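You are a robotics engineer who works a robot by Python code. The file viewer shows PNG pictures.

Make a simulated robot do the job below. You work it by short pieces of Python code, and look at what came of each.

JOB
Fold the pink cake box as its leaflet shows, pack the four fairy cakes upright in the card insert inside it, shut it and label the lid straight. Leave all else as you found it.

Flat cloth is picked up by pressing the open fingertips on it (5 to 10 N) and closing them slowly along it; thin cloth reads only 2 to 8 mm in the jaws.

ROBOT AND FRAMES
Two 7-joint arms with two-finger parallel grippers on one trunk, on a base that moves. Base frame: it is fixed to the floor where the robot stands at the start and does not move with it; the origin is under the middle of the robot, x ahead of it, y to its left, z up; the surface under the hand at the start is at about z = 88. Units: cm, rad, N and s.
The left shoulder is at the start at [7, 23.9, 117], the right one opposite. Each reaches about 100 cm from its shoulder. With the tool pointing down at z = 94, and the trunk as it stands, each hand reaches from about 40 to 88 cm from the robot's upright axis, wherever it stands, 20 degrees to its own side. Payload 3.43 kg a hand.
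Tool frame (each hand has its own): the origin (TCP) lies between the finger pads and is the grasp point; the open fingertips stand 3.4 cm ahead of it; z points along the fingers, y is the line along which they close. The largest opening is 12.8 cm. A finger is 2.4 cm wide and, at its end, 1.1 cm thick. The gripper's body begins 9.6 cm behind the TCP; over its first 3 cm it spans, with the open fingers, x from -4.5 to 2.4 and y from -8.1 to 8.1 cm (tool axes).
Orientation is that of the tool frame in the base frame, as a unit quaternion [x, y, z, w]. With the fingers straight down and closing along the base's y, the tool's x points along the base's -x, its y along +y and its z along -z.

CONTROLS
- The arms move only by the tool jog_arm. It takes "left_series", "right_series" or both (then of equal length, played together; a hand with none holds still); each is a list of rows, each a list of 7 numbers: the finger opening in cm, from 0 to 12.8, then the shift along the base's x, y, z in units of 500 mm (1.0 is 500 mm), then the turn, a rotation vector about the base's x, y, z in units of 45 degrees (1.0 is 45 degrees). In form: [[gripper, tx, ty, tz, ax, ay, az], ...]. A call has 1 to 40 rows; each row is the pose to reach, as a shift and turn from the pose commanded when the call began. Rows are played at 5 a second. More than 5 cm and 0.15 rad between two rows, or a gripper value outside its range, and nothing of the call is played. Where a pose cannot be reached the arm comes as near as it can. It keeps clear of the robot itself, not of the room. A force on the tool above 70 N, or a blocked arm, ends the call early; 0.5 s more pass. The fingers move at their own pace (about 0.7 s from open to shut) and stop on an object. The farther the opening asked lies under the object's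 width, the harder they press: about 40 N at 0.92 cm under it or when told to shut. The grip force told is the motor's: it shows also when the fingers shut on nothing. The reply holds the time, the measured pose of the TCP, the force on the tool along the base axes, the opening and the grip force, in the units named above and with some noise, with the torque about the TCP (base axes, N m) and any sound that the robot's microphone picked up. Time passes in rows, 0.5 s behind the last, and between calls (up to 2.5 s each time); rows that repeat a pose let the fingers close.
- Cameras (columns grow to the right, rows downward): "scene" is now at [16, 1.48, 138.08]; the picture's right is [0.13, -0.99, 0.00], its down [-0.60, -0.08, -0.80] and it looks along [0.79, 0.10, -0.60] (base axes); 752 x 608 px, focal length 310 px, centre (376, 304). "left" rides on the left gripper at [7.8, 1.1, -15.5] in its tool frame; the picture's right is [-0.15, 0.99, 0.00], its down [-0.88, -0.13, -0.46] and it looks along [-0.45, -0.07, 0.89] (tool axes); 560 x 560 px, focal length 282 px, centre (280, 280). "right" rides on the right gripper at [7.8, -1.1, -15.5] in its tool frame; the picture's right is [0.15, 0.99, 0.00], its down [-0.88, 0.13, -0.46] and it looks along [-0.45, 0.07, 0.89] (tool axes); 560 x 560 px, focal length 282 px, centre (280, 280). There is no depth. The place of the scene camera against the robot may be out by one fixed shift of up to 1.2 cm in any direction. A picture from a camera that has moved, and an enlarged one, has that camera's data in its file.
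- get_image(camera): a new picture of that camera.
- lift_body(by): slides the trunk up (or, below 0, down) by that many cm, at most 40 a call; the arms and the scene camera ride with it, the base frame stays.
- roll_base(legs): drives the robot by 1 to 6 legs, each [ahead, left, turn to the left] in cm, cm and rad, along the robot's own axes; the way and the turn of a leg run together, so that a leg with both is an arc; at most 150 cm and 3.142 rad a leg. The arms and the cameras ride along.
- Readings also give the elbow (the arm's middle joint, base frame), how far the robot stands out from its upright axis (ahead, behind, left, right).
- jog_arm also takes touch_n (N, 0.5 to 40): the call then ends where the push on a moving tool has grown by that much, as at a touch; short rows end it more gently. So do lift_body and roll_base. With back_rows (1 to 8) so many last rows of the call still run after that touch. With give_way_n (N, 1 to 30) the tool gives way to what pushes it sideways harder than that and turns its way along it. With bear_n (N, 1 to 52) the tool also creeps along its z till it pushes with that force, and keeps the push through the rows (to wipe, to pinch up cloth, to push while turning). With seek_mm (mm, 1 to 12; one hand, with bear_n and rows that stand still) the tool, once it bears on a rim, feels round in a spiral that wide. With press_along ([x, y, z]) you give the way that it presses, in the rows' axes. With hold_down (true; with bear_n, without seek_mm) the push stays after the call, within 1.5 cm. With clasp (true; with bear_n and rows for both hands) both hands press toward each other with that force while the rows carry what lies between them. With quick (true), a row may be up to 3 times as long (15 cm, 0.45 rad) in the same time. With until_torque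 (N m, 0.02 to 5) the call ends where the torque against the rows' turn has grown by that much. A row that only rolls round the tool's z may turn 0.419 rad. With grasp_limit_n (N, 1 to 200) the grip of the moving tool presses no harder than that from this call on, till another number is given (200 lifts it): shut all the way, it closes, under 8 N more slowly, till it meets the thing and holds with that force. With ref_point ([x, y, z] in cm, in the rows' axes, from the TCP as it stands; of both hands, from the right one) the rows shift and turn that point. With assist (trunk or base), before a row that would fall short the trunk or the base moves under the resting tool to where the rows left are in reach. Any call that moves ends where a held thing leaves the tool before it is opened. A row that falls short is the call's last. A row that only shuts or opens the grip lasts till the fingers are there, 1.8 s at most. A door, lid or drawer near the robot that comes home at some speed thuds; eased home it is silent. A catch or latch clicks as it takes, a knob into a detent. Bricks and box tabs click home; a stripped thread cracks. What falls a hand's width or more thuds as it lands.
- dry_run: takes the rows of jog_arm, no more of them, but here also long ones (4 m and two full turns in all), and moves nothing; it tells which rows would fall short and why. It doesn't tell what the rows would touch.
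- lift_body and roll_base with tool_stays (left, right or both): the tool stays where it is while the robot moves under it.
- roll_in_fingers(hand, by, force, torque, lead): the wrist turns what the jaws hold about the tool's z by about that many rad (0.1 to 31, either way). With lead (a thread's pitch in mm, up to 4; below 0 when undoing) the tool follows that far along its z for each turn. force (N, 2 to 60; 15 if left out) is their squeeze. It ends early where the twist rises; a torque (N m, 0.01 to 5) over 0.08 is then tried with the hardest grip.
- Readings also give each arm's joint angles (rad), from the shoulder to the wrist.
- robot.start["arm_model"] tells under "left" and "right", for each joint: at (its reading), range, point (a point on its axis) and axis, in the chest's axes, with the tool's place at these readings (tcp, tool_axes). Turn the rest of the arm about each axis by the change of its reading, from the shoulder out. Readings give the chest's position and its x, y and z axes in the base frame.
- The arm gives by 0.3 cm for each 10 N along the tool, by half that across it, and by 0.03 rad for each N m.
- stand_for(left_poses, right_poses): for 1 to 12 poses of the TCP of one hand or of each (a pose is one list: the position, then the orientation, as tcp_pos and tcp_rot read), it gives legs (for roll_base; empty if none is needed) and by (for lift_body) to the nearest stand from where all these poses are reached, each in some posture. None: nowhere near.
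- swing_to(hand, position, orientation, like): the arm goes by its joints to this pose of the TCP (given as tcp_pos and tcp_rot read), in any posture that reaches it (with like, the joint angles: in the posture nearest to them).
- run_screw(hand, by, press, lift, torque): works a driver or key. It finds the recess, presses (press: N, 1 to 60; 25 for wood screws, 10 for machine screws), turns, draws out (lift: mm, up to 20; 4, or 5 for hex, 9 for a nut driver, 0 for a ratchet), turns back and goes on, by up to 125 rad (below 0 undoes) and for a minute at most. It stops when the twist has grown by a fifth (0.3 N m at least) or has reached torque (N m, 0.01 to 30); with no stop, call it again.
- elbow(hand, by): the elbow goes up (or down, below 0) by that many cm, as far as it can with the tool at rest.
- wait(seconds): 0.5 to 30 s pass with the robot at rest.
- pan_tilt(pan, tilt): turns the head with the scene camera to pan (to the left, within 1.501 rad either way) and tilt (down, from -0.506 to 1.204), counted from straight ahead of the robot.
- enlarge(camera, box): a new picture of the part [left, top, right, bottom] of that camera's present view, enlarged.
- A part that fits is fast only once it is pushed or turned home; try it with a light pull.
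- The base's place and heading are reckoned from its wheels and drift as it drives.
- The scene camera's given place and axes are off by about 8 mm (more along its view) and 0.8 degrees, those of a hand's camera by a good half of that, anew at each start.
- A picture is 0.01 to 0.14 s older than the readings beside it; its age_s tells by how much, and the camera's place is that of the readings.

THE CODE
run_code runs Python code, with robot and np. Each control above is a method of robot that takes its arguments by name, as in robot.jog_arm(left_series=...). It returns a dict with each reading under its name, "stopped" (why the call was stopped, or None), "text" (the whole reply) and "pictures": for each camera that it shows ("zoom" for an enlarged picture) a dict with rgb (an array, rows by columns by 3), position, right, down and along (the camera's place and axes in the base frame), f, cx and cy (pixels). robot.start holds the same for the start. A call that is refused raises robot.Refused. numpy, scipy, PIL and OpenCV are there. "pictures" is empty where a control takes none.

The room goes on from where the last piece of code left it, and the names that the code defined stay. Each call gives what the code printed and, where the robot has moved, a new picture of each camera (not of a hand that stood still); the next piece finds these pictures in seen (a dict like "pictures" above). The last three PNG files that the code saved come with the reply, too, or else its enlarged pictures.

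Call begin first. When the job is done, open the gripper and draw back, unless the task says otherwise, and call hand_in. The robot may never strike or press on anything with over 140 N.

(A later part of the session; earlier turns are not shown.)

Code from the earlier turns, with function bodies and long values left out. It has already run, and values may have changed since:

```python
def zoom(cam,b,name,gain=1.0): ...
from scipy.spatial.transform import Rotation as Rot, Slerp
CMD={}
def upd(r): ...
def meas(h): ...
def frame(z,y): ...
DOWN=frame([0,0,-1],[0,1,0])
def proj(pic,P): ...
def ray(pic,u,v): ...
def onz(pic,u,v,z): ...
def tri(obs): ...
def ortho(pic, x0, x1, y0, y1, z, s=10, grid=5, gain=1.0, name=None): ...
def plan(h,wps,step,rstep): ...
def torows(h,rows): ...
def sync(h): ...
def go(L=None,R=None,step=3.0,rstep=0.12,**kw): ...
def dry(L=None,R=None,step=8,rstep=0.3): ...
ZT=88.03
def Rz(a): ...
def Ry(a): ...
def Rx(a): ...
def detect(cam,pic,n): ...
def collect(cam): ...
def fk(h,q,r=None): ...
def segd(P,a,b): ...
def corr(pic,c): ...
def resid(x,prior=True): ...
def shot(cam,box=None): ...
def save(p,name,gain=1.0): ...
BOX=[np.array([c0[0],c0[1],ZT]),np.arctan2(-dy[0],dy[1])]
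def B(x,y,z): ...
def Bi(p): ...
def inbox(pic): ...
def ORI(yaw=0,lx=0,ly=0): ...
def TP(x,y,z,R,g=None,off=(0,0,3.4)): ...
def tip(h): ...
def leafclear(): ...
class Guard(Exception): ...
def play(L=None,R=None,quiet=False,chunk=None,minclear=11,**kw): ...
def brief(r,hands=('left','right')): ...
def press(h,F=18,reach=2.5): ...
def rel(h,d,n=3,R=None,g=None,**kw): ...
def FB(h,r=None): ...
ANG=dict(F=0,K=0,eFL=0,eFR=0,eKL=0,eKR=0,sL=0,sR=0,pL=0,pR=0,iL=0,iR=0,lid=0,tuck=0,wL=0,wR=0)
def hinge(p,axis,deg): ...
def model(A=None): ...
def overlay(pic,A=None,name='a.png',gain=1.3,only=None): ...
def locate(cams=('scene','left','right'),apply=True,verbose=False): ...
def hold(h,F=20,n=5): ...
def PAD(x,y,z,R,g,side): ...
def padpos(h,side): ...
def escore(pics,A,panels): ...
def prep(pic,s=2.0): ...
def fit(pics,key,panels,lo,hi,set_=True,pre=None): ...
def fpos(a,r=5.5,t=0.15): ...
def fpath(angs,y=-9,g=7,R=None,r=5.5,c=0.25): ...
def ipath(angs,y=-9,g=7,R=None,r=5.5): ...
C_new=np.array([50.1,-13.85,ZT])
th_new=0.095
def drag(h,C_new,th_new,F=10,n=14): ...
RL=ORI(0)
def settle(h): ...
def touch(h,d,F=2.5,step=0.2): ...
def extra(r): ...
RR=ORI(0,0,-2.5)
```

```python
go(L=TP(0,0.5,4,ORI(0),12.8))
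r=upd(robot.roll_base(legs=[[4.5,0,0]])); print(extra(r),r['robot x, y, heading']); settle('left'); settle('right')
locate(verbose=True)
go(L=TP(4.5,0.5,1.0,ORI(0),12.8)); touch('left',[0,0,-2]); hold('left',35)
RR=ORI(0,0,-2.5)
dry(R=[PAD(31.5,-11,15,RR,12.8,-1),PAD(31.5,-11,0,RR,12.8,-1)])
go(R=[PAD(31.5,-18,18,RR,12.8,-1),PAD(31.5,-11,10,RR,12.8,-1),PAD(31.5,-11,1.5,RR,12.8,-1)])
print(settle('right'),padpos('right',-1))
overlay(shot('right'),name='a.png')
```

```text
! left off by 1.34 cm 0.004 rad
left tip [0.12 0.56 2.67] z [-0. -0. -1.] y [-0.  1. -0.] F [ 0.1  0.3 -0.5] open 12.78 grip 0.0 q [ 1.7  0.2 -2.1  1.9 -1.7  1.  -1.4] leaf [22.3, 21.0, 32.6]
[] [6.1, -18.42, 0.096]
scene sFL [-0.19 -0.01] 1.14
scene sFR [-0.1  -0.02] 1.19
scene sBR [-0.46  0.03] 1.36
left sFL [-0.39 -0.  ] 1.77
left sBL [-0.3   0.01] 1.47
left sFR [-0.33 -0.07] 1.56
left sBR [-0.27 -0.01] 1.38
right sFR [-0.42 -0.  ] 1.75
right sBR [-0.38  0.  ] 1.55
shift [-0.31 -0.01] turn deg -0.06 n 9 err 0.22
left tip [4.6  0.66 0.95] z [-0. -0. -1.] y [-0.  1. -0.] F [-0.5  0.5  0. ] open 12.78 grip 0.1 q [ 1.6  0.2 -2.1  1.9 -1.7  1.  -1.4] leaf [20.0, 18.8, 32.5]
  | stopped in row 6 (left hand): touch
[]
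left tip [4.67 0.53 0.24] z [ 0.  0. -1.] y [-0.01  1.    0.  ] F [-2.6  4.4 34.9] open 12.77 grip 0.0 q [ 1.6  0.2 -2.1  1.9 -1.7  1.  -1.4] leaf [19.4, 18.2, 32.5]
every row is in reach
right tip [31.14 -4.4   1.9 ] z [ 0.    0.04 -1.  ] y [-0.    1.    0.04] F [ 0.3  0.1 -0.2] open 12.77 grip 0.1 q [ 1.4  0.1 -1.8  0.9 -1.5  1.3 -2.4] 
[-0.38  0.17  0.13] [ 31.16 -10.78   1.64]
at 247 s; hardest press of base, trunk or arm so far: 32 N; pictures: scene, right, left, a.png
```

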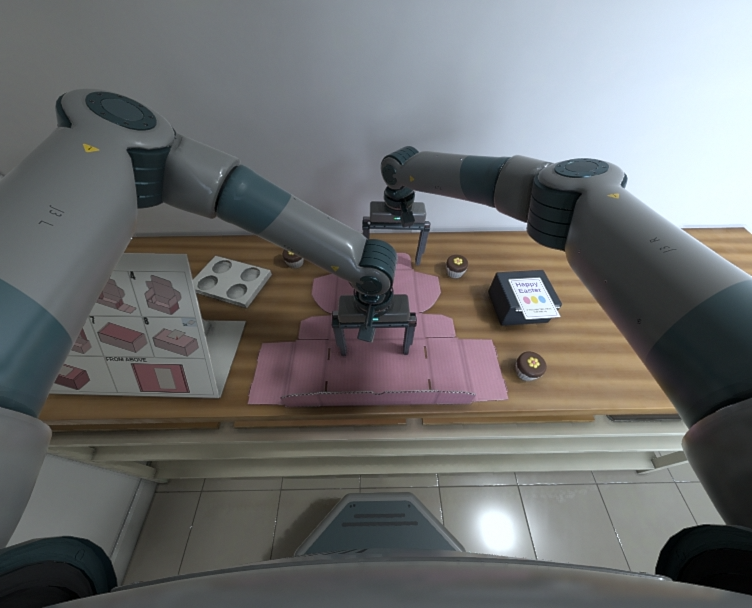

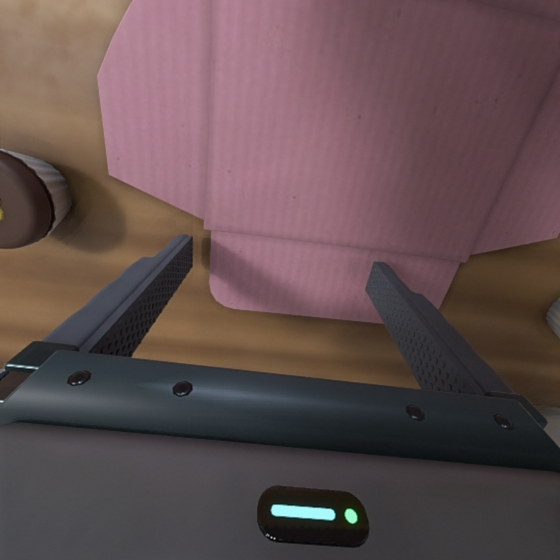

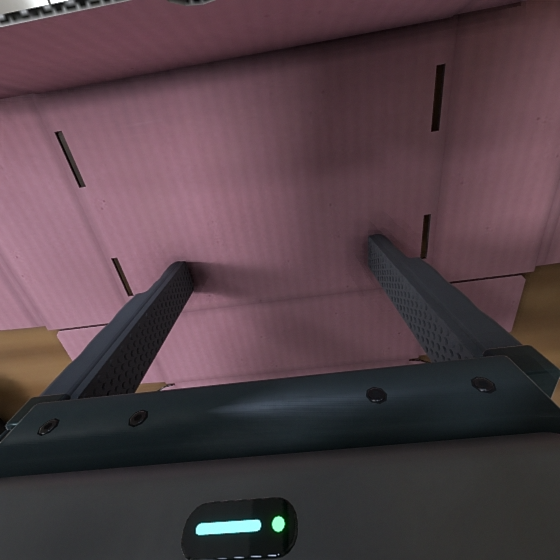

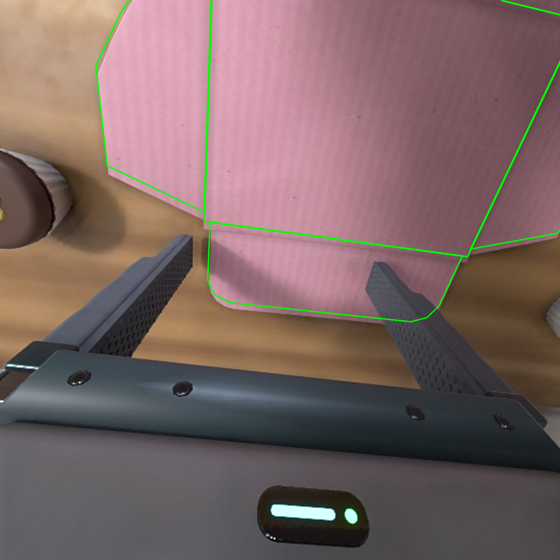

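```python
go(R=PAD(32.2,-10.9,0.8,RR,12.8,-1))
touch('right',[0,0,-2],F=2); print(padpos('right',-1),FB('right'))
f0=FB('right')[1]
for i in range(14):
    r=rel('right',[0,0.1,0],n=4); f=FB('right'); print(padpos('right',-1),f)
    if f[1]<-3.8: break
```

```text
right tip [32.33 -4.53  1.14] z [-0.    0.04 -1.  ] y [-0.    1.    0.04] F [-0.8 -0.5  0.4] open 12.77 grip 0.1 q [ 1.4  0.1 -1.7  0.8 -1.5  1.3 -2.4] 
  | stopped in row 6 (right hand): touch
[ 32.37 -10.9   -0.1 ] [-0.4 -0.7  0.6]
[ 32.35 -10.88  -0.11] [ 0.6 -0.3  0.1]
[ 3.240e+01 -1.079e+01 -3.000e-02] [ 0.1 -0.5  0.4]
[ 3.24e+01 -1.08e+01  3.00e-02] [-0.7  0.2  0.3]
[ 32.25 -10.59   0.04] [-0.1 -0.1  0.3]
[ 32.3  -10.41  -0.07] [-0.2 -2.4  2.2]
[ 3.238e+01 -1.036e+01  3.000e-02] [-0.1  0.3  1.5]
[ 32.48 -10.25   0.09] [ 0.3 -0.3  0.2]
[ 32.47 -10.09  -0.04] [-0.6 -0.3  1. ]
[ 32.47 -10.08  -0.04] [ 0.4 -1.2  0.2]
[32.43 -9.86  0.12] [ 0.3 -0.5  1. ]
[32.47 -9.85  0.12] [-1.5  0.   0.7]
[ 3.246e+01 -9.820e+00 -2.000e-02] [ 1.2 -1.6  0.5]
[ 3.248e+01 -9.820e+00 -2.000e-02] [ 1.3 -3.4 -0.4]
[ 3.248e+01 -9.810e+00 -2.000e-02] [ 1.  -3.5 -0.6]
at 263 s; hardest press of base, trunk or arm so far: 32 N; pictures: scene, right
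```

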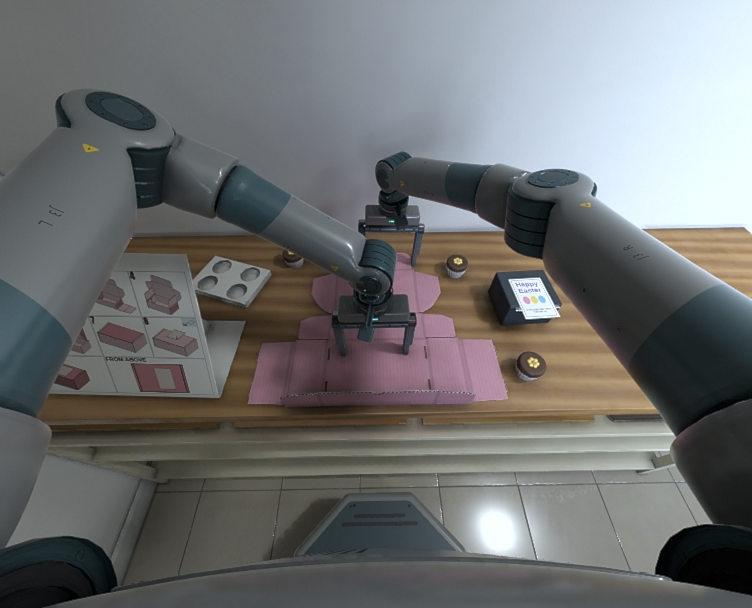

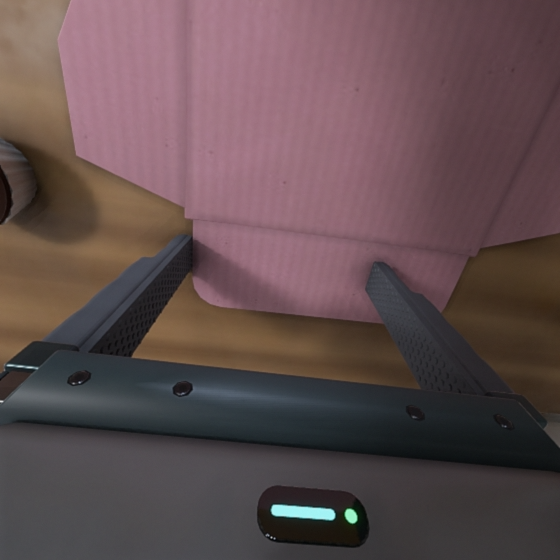

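```python
def cmdpad(h,side):
    p,R,g=CMD[h]; return Bi(p+R.apply([0,side*g/2,3.4]))
c0=cmdpad('right',-1); print(c0)
def chain(t1,t2,s=17.6):
    a,b=np.radians(t1),np.radians(t1+t2)
    return 7.65+7.1*np.cos(a)+s*np.cos(b),7.1*np.sin(a)+s*np.sin(b)
def lidwp(t1,t2,ly,dy,lx=0):
    x,z=chain(t1,t2); x0,z0=chain(0,0)
    return PAD(c0[0]+x-x0,c0[1]+dy,c0[2]+z-z0,ORI(0,lx,ly),12.8,-1)
wp=[lidwp(0,0,-2.5,0.1)]+[lidwp(t,0.7*t,-2.5-t*0.9,0.1+0.015*t) for t in (1,2.5,4,6,8,10,12)]
r=go(R=wp+[wp[-1]],step=2); print(padpos('right',-1))
ANG.update(K=12,lid=8)
overlay(shot('right'),name='a.png'); overlay(shot('scene',[270,200,520,420]),name='b.png')
```

```text
[32.36761165 -9.51460365 -0.10289325]
right tip [31.09 -3.07  9.09] z [-0.    0.23 -0.97] y [0.   0.97 0.23] F [-0.6 -0.2 -0.4] open 12.77 grip 0.1 q [ 1.5  0.2 -1.6  1.  -1.4  1.3 -2.4] 
[31.07 -9.29  7.63]
at 265 s; hardest press of base, trunk or arm so far: 32 N; pictures: scene, right, a.png, b.png
```

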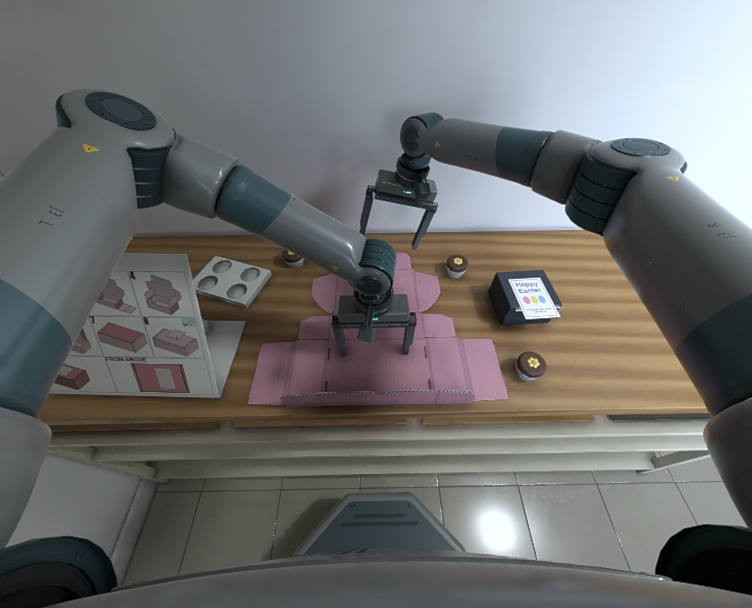

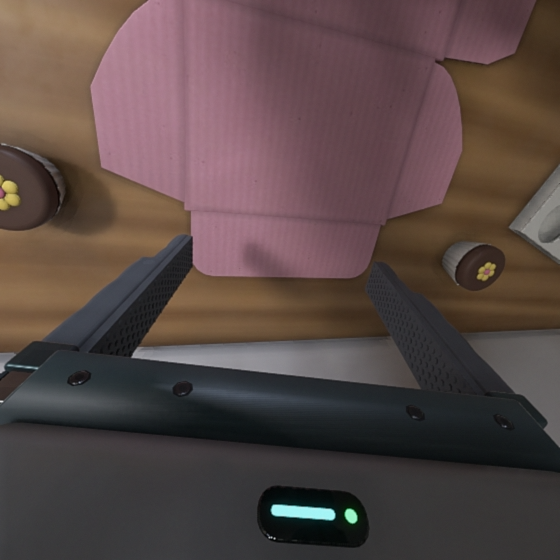

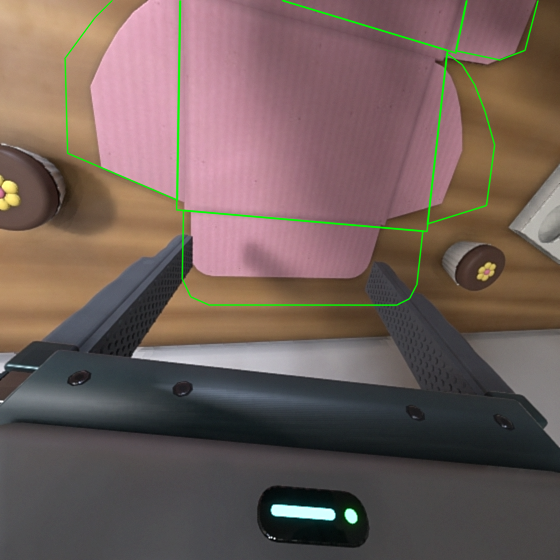

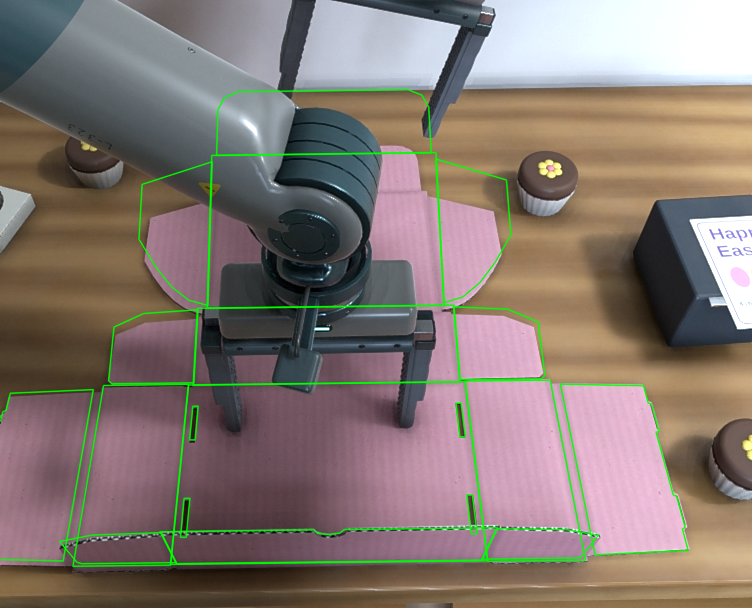

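```python
ANG.update(K=0,lid=0)
go(R=[PAD(32.2,-11.3,4,RR,12.8,-1),PAD(32.2,-10.7,0.8,RR,12.8,-1)])
locate()
touch('right',[0,0,-2],F=2); rel('right',[0,0,-0.08]); print(padpos('right',-1),FB('right'))
for i in range(16):
    r=rel('right',[0,0.12,0],n=4); f=FB('right')
    if f[1]<-5: break
print(padpos('right',-1),f)
c0=cmdpad('right',-1); print(c0)
for t in (0.8,1.6,2.5,3.5,4.5,6):
    r=go(R=[lidwp(t,0.7*t,-2.5,0.05+0.02*t)]*3,quiet=True); f=FB('right'); print(t,padpos('right',-1),f)
    if f[1]>-1.5: break
overlay(shot('right',[120,160,300,340]),dict(K=t,lid=.7*t),name='a.png')
```

```text
right tip [32.18 -4.5   1.27] z [-0.    0.04 -1.  ] y [0.   1.   0.04] F [ 0.5  1.1 -0.3] open 12.77 grip 0.1 q [ 1.4  0.1 -1.7  0.8 -1.5  1.3 -2.4] 
shift [ 0.02 -0.05] turn deg 0.49 n 8 err 0.22
  | stopped in row 7 (right hand): touch
[ 32.07 -10.88  -0.16] [-1.2  0.7  1.4]
[ 3.208e+01 -1.002e+01  3.000e-02] [-0.9 -6.1  2.2]
[32.07144913 -9.58092746 -0.23952132]
0.8 [31.93 -9.95  0.38] [ 0.5 -6.7 -0.7]
1.6 [32.16 -9.89  0.9 ] [ 0.6 -6.3 -1.1]
2.5 [32.04 -9.83  1.43] [ 1.4 -7.1 -0.7]
3.5 [31.97 -9.82  2.16] [-0.3 -7.  -0.5]
4.5 [32.09 -9.83  2.8 ] [ 0.3 -7.1 -1.3]
6 [31.77 -9.93  3.8 ] [ 1.5 -6.4 -0.5]
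at 284 s; hardest press of base, trunk or arm so far: 32 N; pictures: scene, right, a.png
```

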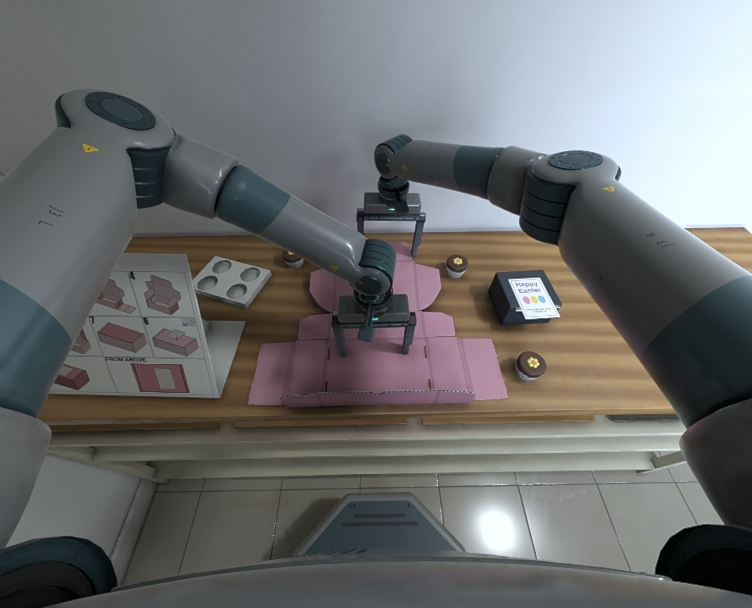

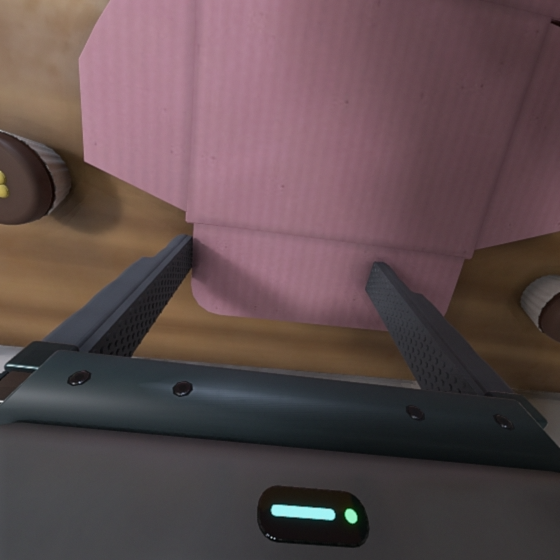

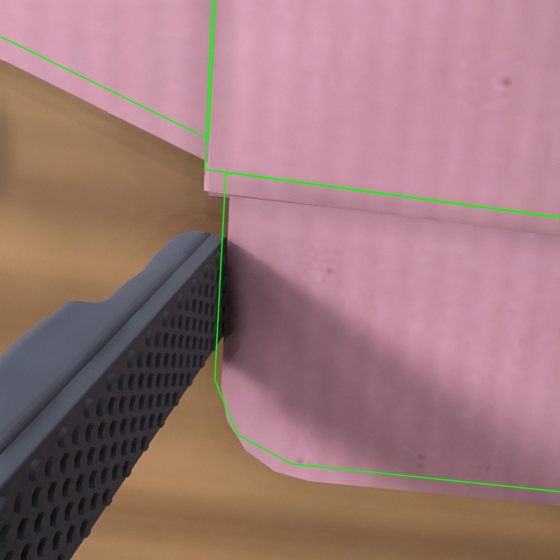

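```python
dy=0.17
for t in (7.5,9,11,13,15,17,19,21):
    if f[1]>-5.5: dy+=0.1
    r=go(R=[lidwp(t,0.7*t,-2.5-0.55*(t-6),dy)]*2,quiet=True); f=FB('right'); print(t,round(dy,2),padpos('right',-1),f)
    if f[1]>-1.5: break
overlay(shot('right'),dict(K=t,lid=.7*t),name='a.png'); overlay(shot('scene',[270,170,520,420]),dict(K=t,lid=.7*t),name='b.png')
```

```text
7.5 0.17 [31.69 -9.88  4.64] [-0.1 -7.  -0.9]
9 0.17 [31.33 -9.92  5.56] [ 1.3 -7.1 -1.1]
11 0.17 [31.16 -9.79  6.8 ] [ 0.5 -6.3 -0.4]
13 0.17 [30.62 -9.4   8.32] [0.2 0.2 0.6]
at 287 s; hardest press of base, trunk or arm so far: 32 N; pictures: scene, right, a.png, b.png
```

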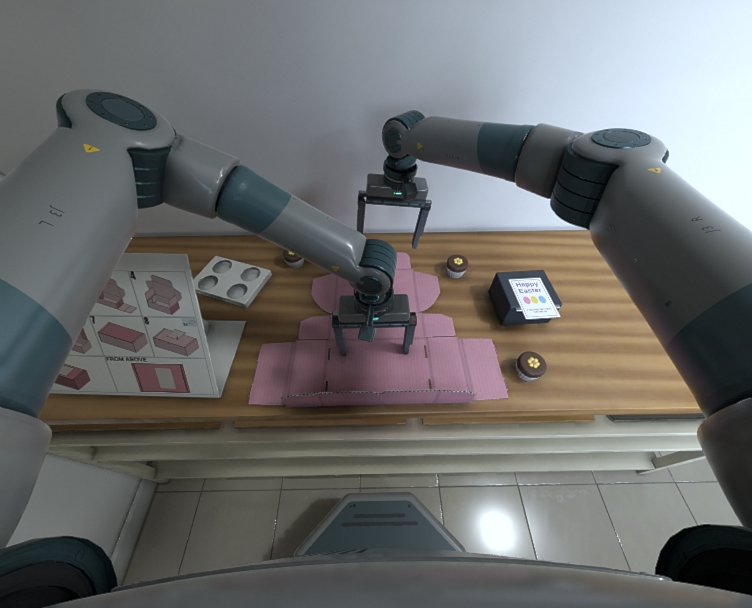

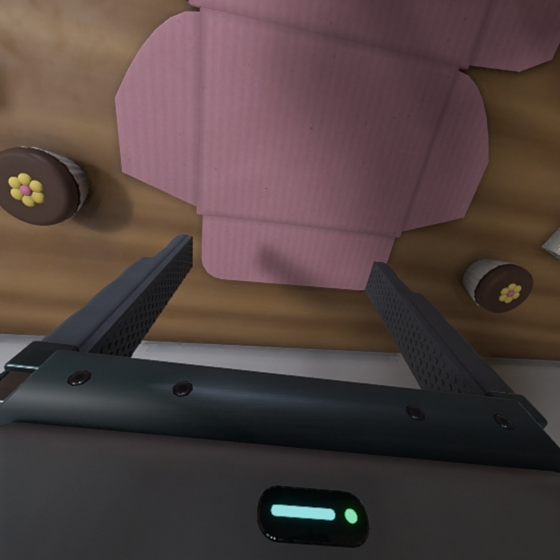

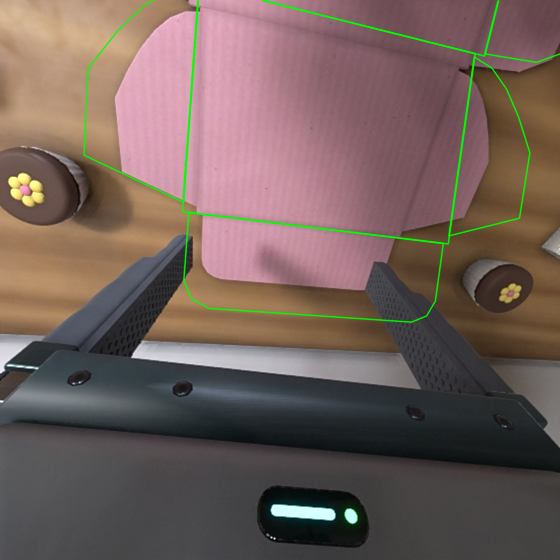

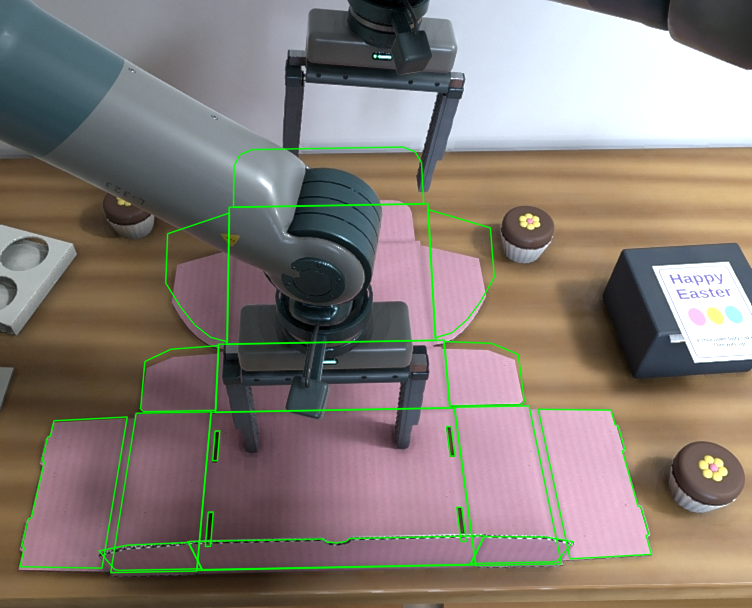

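```python
def ORI2(beta,lam,psi,phi):
    b=np.radians(beta); e=np.array([np.cos(b),0,np.sin(b)]); n=np.array([-np.sin(b),0,np.cos(b)])
    return Rz(BOX[1])*Rot.from_rotvec(e*np.radians(phi))*Rot.from_rotvec(n*np.radians(psi))*Ry(np.radians(lam))*DOWN
def AT(P,R,off,g): return (B(*P)-R.apply(off),R,g)
NEAR=np.array([1.15,-6.4,3.4])
R0=ORI2(0,-2,-4,3)
print((Rz(-BOX[1])*R0).as_matrix().round(3))
go(R=[PAD(32,-11.5,9,RR,12.8,-1)])
locate()
go(R=[AT([31.3,-10.9,4],R0,NEAR,12.8),AT([31.3,-10.8,0.8],R0,NEAR,12.8)]); print(settle('right'))
touch('right',[0,0,-2],F=2); rel('right',[0,0,-0.08]); print(padpos('right',-1),FB('right'))
for i in range(16):
    r=rel('right',[0,0.12,0],n=4); f=FB('right')
    if f[1]<-5.5: break
print(padpos('right',-1),f)
c0=Bi(CMD['right'][0]+CMD['right'][1].apply(NEAR)); print(c0)
def cpt(t,s,dy,k=0.7):
    t2=k*min(t,18)
    x,z=chain(t,t2,s); x0,z0=chain(0,0,31.3-14.75)
    return np.array([c0[0]+x-x0,c0[1]+dy,c0[2]+z-z0]),t+t2
wp=[]
for t in (0.8,1.6,3,4.5,6,7.5,9):
    P,be=cpt(t,16.55,0.05+0.02*t); wp.append(AT(P,ORI2(be,-2+0.75*t,-4,3+0.45*t),NEAR,12.8))
r=go(R=wp,step=2,quiet=True); f=FB('right'); print(padpos('right',-1),f)
if f[1]<-2.5:
    P,be=cpt(9,16.55,0.23)
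    Rm=ORI2(be,4.75,0,7); Pm=B(*P)
    Pf,_=cpt(9,16.55+2.3/np.cos(np.radians(be+4.75)),0.23)
    FAR=Rm.inv().apply(B(*Pf)-Pm)+NEAR; print('FAR',FAR)
    r=go(R=[AT(P,ORI2(be,4.75,-2,7),NEAR,12.8),AT(P,Rm,NEAR,12.8),AT(Pf,ORI2(be,4.75,2,7),FAR,12.8),AT(Pf,ORI2(be,4.75,5,7),FAR,12.8),AT(Pf,ORI2(be,4.75,5,7),FAR,12.8)],step=2,quiet=True)
    f=FB('right'); print(padpos('right',-1),f)
overlay(shot('right',[120,160,300,340]),dict(K=9,lid=6.3),name='a.png')
```

```text
[[-0.997  0.07   0.035]
 [ 0.071  0.996  0.05 ]
 [-0.031  0.052 -0.998]]
right tip [31.91 -5.22  9.53] z [-0.    0.04 -1.  ] y [0.01 1.   0.04] F [ 2.   0.5 -0.8] open 12.77 grip 0.0 q [ 1.5  0.2 -1.7  0.9 -1.5  1.4 -2.4] 
shift [0.01 0.05] turn deg 0.35 n 8 err 0.25
right tip [32.94 -4.63  1.32] z [ 0.03  0.05 -1.  ] y [0.07 1.   0.05] F [-0.4 -0.5 -0.5] open 12.77 grip 0.0 q [ 1.4  0.1 -1.7  0.8 -1.6  1.3 -2.3] 
[ 0.05 -0.05  0.13]
  | stopped in row 7 (right hand): touch
[ 32.37 -11.1    0.11] [-0.3  0.3 -0.3]
[ 32.58 -10.22   0.06] [ 1.  -6.3  0.1]
[ 3.12099922e+01 -9.83835217e+00 -1.62304798e-02]
[32.   -9.95  5.42] [ 0.9 -8.5 -0.7]
FAR [-1.15       -6.4         2.56059472]
[ 31.81 -10.04   5.42] [ 2.8 -7.1  0.3]
at 306 s; hardest press of base, trunk or arm so far: 32 N; pictures: scene, right, a.png
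```

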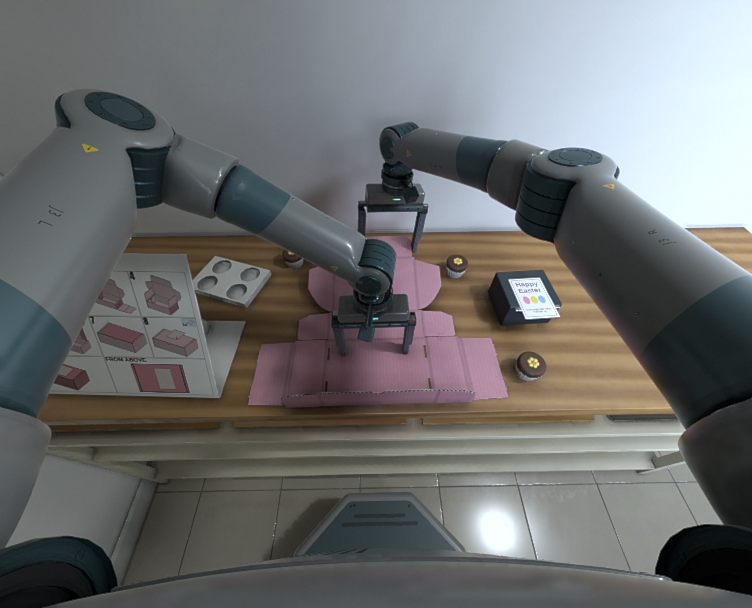

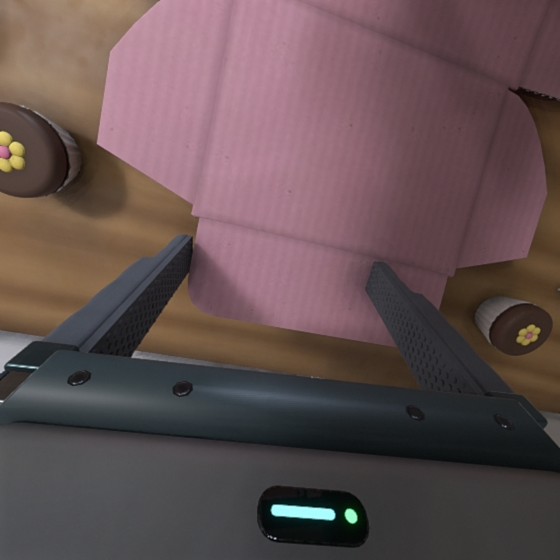

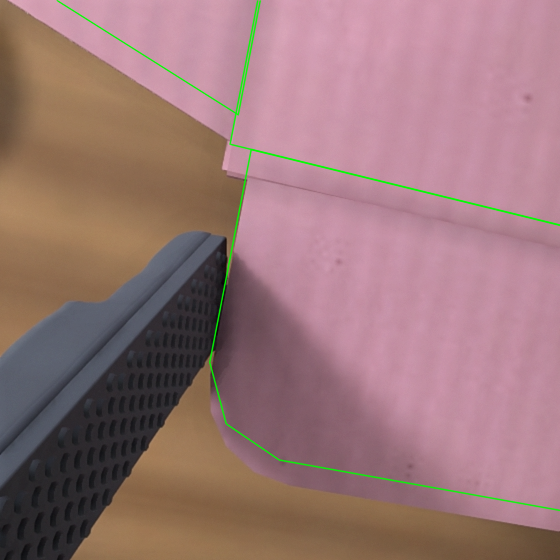

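```python
sF=16.55+2.3/np.cos(np.radians(20.05)); dy=0.23; dr=0; f=FB('right')
def step_lid(t,lam,phi,psi=6):
    global dy,dr,f
    P,be=cpt(t,sF,dy); ch=np.array([P[0]-7.65,0,P[2]]); ch/=np.linalg.norm(ch)
    P=P+ch*dr
    r=go(R=[AT(P,ORI2(be,lam,psi,phi),FAR,12.8)]*3,quiet=True,step=1.5); f=FB('right')
    fr=f@ch; ft=f@np.array([-ch[2],0,ch[0]])
    print(t,P.round(1),'Fy',f[1],'Frad %.1f Ftan %.1f'%(fr,ft),round(dy,2),round(dr,2))
    dr+=0.04*fr
    if f[1]>-5.5: dy+=0.1
    return f[1]<-1.5
for t in (11,13,16,19,22,26,30,35,40,45,50):
    if not step_lid(t,max(0,4.75-(t-9)*0.3),7+(t-9)*0.3): break
overlay(shot('right'),dict(K=t,lid=10),name='a.png'); overlay(shot('scene',[250,130,520,420]),dict(K=t,lid=10),name='b.png')
```

```text
11 [32.5 -9.6  7.4] Fy -7.1 Frad 2.7 Ftan -0.8 0.23 0
13 [32.2 -9.6  8.8] Fy -7.1 Frad 0.9 Ftan -0.7 0.23 0.11
16 [31.4 -9.6 10.7] Fy -7.6 Frad 1.6 Ftan -1.6 0.23 0.14
19 [30.6 -9.6 12.3] Fy -5.5 Frad -0.0 Ftan -1.1 0.23 0.21
22 [30.  -9.6 13.5] Fy -6.1 Frad -0.6 Ftan -2.0 0.23 0.21
26 [28.9 -9.6 15.1] Fy -6.2 Frad 0.2 Ftan -1.3 0.23 0.18
30 [27.8 -9.6 16.5] Fy -7.8 Frad -0.0 Ftan -1.8 0.23 0.19
35 [26.3 -9.6 18.2] Fy -7.3 Frad -1.0 Ftan -1.5 0.23 0.19
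40 [24.6 -9.6 19.7] Fy -7.4 Frad 0.1 Ftan -0.9 0.23 0.14
45 [22.8 -9.6 21.2] Fy -6.7 Frad -0.8 Ftan -1.5 0.23 0.15
50 [20.9 -9.6 22.4] Fy -7.0 Frad -0.7 Ftan -0.8 0.23 0.12
at 316 s; hardest press of base, trunk or arm so far: 32 N; pictures: scene, right, a.png, b.png
```

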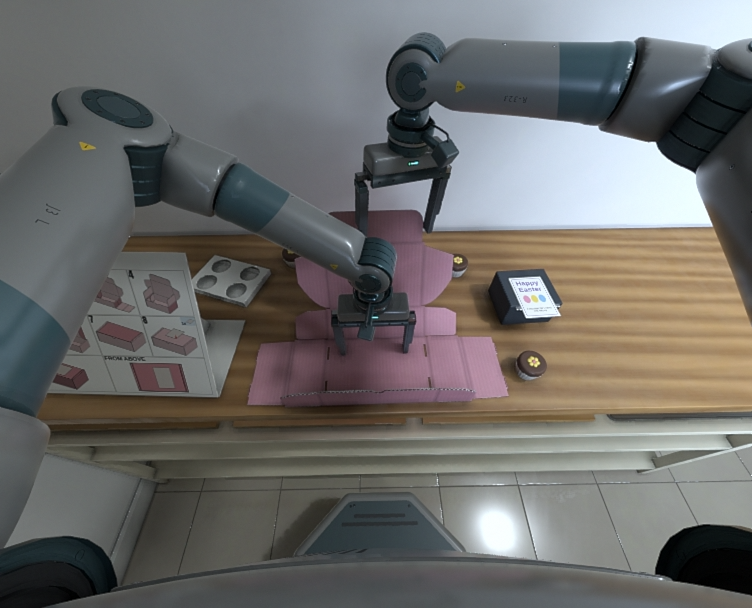

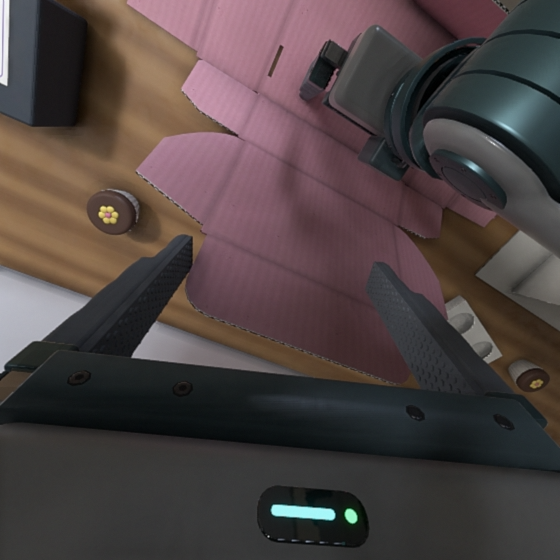

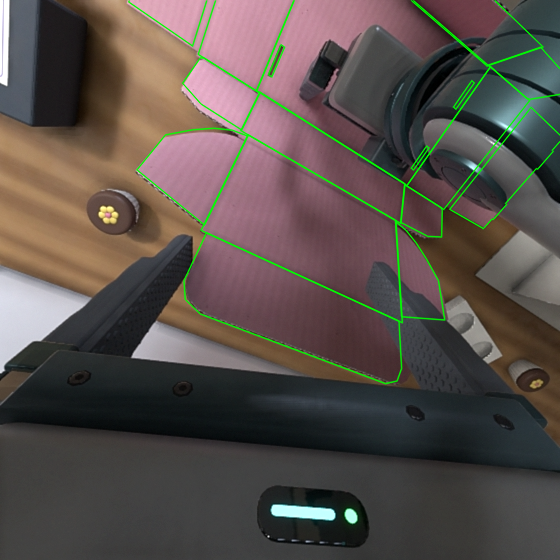

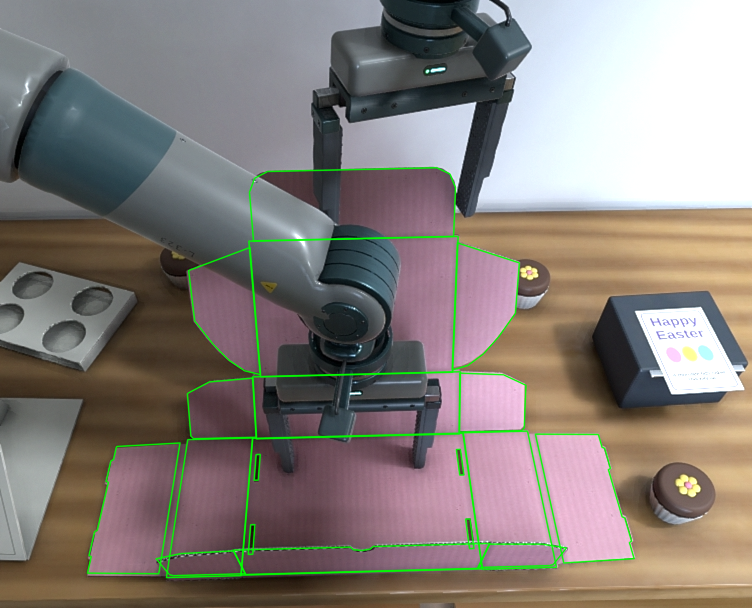

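```python
for t in (55,59):
    if not step_lid(t,0,17): break
for i in range(3):
    r=upd(robot.wait(seconds=6)); print(FB('right'),FB('left'))
for t in (53,47,42,37,32):
    if not step_lid(t,0,15): break
    if (f@np.array([-np.sin(np.radians(t+9)),0,np.cos(np.radians(t+9))]))>-0.1: break
rel('right',[0,-2,0],step=0.5)
def fit2(pics,keys,panels,ranges,st=2.0):
    import itertools
    pp=[prep(p) for p in pics]; best=[]
    for vals in itertools.product(*[np.arange(a,b+.1,st) for a,b in ranges]):
        best.append((escore(pp,dict(zip(keys,vals)),panels),vals))
    best.sort(key=lambda e:-e[0]); print(keys,[(round(float(s),1),tuple(map(float,v))) for s,v in best[:4]])
    ANG.update(dict(zip(keys,map(float,best[0][1]))))
fit2([shot('scene',[250,130,520,420]),shot('right')],['K','lid'],['eKL','eKR','wL','wR','tuck'],[(15,55),(-8,12)])
overlay(shot('right'),name='a.png'); overlay(shot('scene',[250,130,520,420]),name='b.png')
```

```text
55 [18.9 -9.6 23.4] Fy -8.0 Frad -0.3 Ftan -1.4 0.23 0.09
59 [17.2 -9.6 24.2] Fy -9.4 Frad -0.9 Ftan -1.0 0.23 0.08
[ 1.  -8.9 -0.8] [-1.   8.6 34.6]
[ 0.8 -9.4 -0.6] [-0.3  8.4 33. ]
[  1.6 -10.1  -0.2] [-1.5  8.2 34.4]
53 [19.7 -9.6 23. ] Fy -7.8 Frad 1.8 Ftan -0.9 0.23 0.04
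47 [22.1 -9.6 21.7] Fy -8.0 Frad 1.6 Ftan -0.5 0.23 0.11
42 [24.  -9.6 20.4] Fy -6.0 Frad 2.1 Ftan -0.4 0.23 0.18
37 [25.7 -9.6 18.9] Fy -5.6 Frad 0.4 Ftan 0.1 0.23 0.26
['K', 'lid'] [(35.6, (29.0, 12.0)), (34.4, (31.0, 8.0)), (34.4, (31.0, 10.0)), (34.1, (29.0, 10.0))]
at 341 s; hardest press of base, trunk or arm so far: 32 N; pictures: scene, right, a.png, b.png
```

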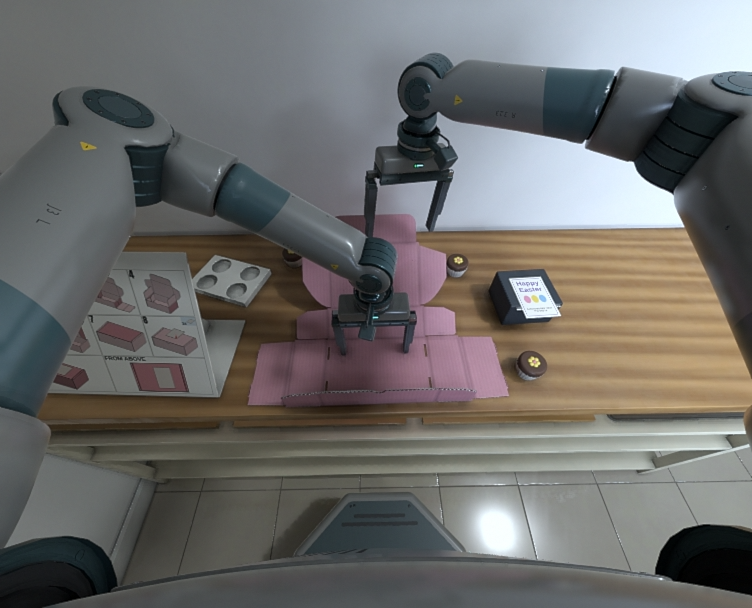

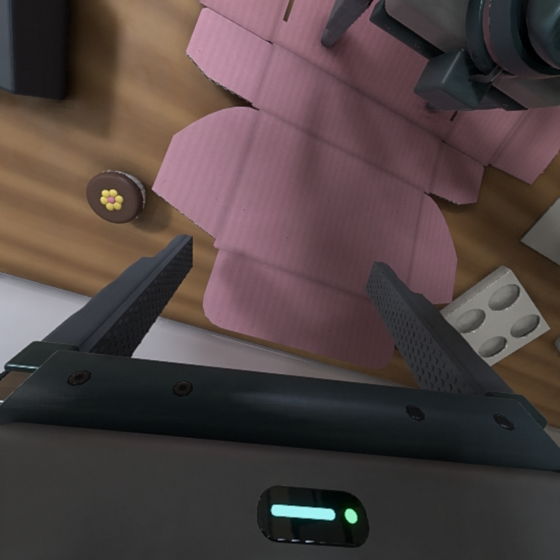

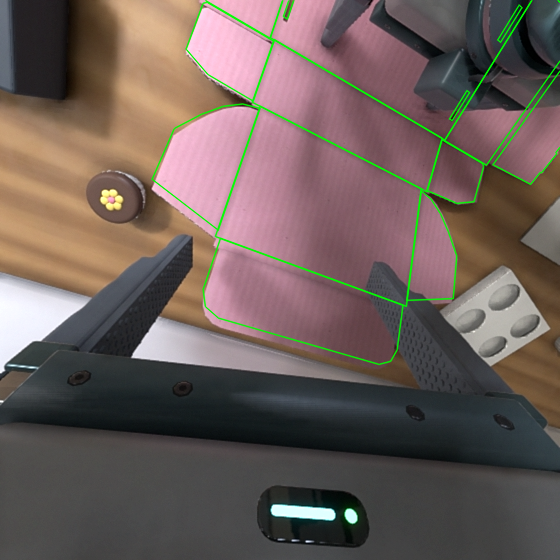

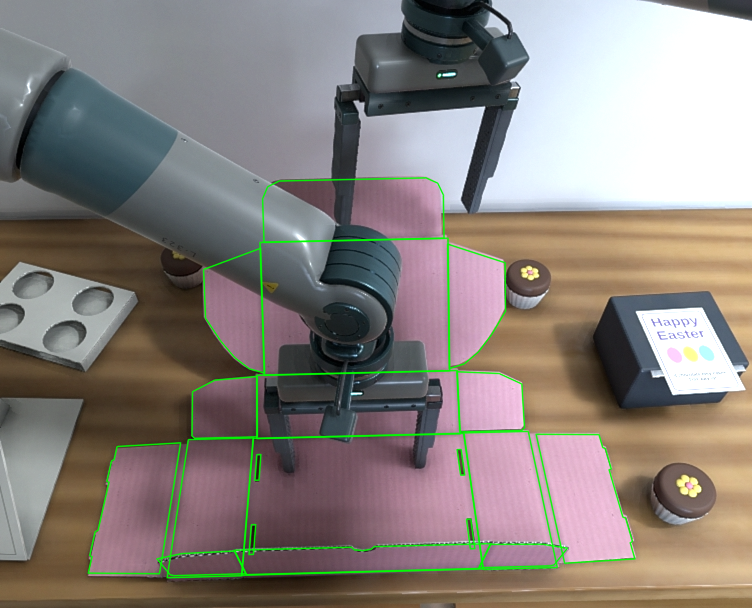

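```python
ANG.update(K=30,lid=10)
go(R=[(CMD['right'][0]+[0,0,12],),TP(33.5,-6,30,ORI(0),0)])
def lift_off(h,dz=3):
    sync(h); k='L' if h=='left' else 'R'
    r=upd(robot.jog_arm(**{h+'_series':[[CMD[h][2],0,0,dz/50*t,0,0,0] for t in (.33,.66,1,1)]})); settle(h)
lift_off('left',4); print(tip('left'))
locate()
RL=ORI(0,-6)
dry(L=TP(-2.5,1.5,0.3,RL,12.8))
go(L=TP(-2.5,1.5,1.2,RL,12.8)); touch('left',[0,0,-2]); hold('left',25)
go(R=[TP(33.5,-5,24,ORI(0),0),TP(33.2,-5,15.3,ORI(0),0)])
overlay(shot('right'),name='a.png')
```

```text
right tip [33.64 -5.85 30.04] z [ 0.    0.01 -1.  ] y [0.   1.   0.01] F [-0.3 -0.5 -0.8] open 0.0 grip 30.4 q [ 1.8  0.1 -1.6  0.8 -1.4  1.7 -2.5] 
[4.56 0.53 2.84]
shift [ 0.08 -0.  ] turn deg 0.33 n 8 err 0.22
every row is in reach
left tip [-2.51  1.47  1.06] z [ 0.11 -0.   -0.99] y [-0.  1. -0.] F [ 0.2 -0.6 -0.5] open 12.78 grip 0.0 q [ 1.6  0.2 -2.2  2.2 -2.   1.1 -1. ] leaf [19.4, 18.9, 32.0]
  | stopped in row 6 (left hand): touch
[]
left tip [-2.64  1.44  0.29] z [ 0.1   0.   -0.99] y [-0.  1.  0.] F [-0.8  2.6 25.1] open 12.78 grip 0.0 q [ 1.6  0.2 -2.2  2.2 -2.   1.1 -1. ] leaf [18.7, 18.3, 31.9]
right tip [33.33 -4.89 15.25] z [ 0.  0. -1.] y [-0.  1.  0.] F [ 0.1 -0.  -0.2] open 0.0 grip 30.4 q [ 1.6  0.1 -1.7  0.9 -1.5  1.5 -2.4]
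at 352 s; hardest press of base, trunk or arm so far: 32 N; pictures: scene, right, left, a.png
```

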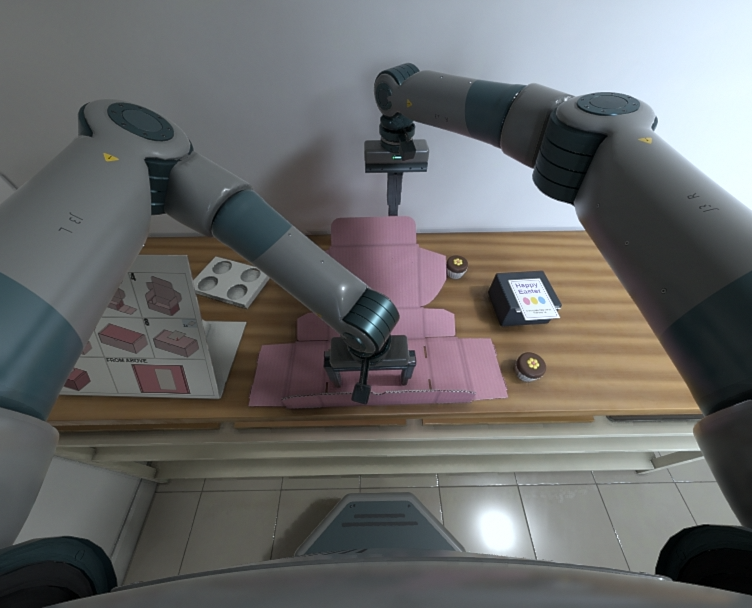

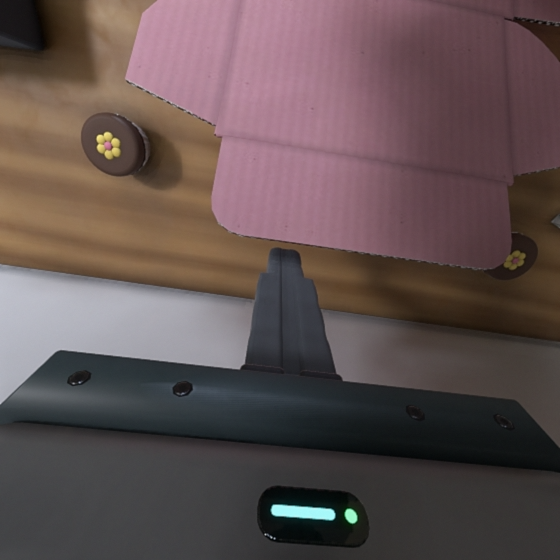

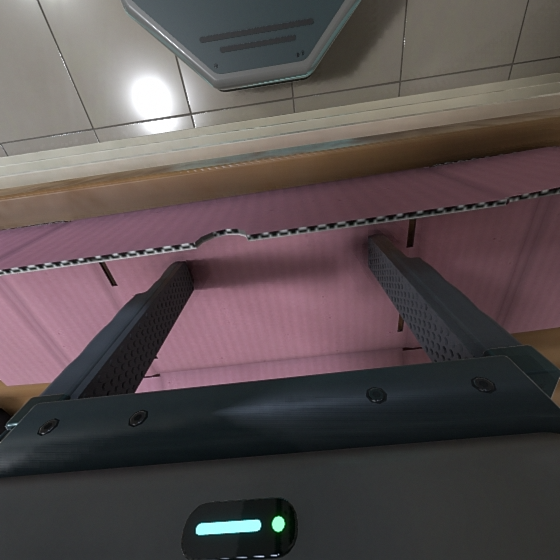

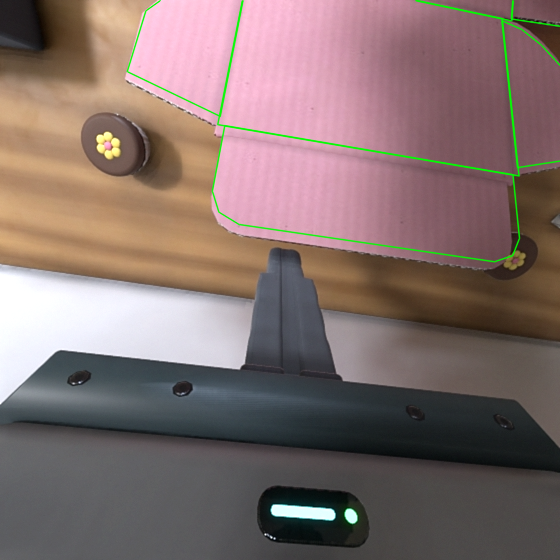

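```python
lift_off('left',3)
RL=ORI(0,-17)
dry(L=TP(-2.0,1.5,0.5,RL,12.8))
go(L=TP(-2.0,1.5,1.5,RL,12.8)); touch('left',[0,0,-2])
r=upd(robot.jog_arm(left_series=[[12.8,0,0,0,0,0,0]]*5,bear_n=22,hold_down=True,press_along=[0,0,-1])); sync('left'); brief(r,['left'])
def hookwp(t,t2=16,y=-5):
    x,z=chain(t,t2,21.9); b=np.radians(t+t2)
    if t+t2<=90: return TP(x+1.3,y,z-2.5,ORI(0),0)
    return TP(x-2.5*np.cos(b)+1.3,y,z-2.5*np.sin(b)+0.2,ORI(0),0)
for ts in ([28,32,36,40],[45,50,55,60],[65,70,75,80]):
    r=go(R=[hookwp(t) for t in ts],step=1.5)
fit2([shot('scene',[250,100,520,420]),shot('right')],['K','lid'],['eKL','eKR','wL','wR','tuck'],[(66,90),(6,28)])
overlay(shot('right'),name='a.png'); overlay(shot('scene',[250,100,520,420]),name='b.png')
```

```text
every row is in reach
left tip [-1.88  1.48  1.4 ] z [ 0.29 -0.01 -0.96] y [-0.    1.   -0.01] F [0.1 0.4 0.7] open 12.78 grip 0.1 q [ 1.6  0.1 -2.2  2.3 -2.2  1.3 -0.8] leaf [18.9, 18.8, 31.7]
  | stopped in row 7 (left hand): touch
left tip [-2.04  1.42  0.64] z [ 0.3  -0.   -0.96] y [-0.  1. -0.] F [-0.5  2.8 22.6] open 12.77 grip 0.0 q [ 1.6  0.1 -2.2  2.3 -2.2  1.3 -0.8] leaf [18.1, 18.1, 32.0]
right tip [26.83 -5.   20.18] z [ 0.  0. -1.] y [-0.  1.  0.] F [-0.4 -0.2  0.7] open 0.0 grip 29.9 q [ 1.7  0.2 -1.6  1.3 -1.5  1.5 -2.2] 
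right tip [17.84 -4.97 24.83] z [ 0.  0. -1.] y [-0.  1.  0.] F [0.6 0.1 0.2] open 0.0 grip 30.6 q [ 1.7  0.4 -1.6  1.6 -1.4  1.6 -1.9] 
right tip [ 8.25 -4.93 26.48] z [ 0.  0. -1.] y [-0.  1.  0.] F [0.2 0.2 0.7] open 0.0 grip 30.1 q [ 1.8  0.4 -1.6  1.9 -1.4  1.6 -1.6] 
['K', 'lid'] [(32.7, (78.0, 18.0)), (31.6, (82.0, 12.0)), (30.0, (80.0, 16.0)), (28.9, (84.0, 10.0))]
at 366 s; hardest press of base, trunk or arm so far: 32 N; pictures: scene, right, left, a.png, b.png
```

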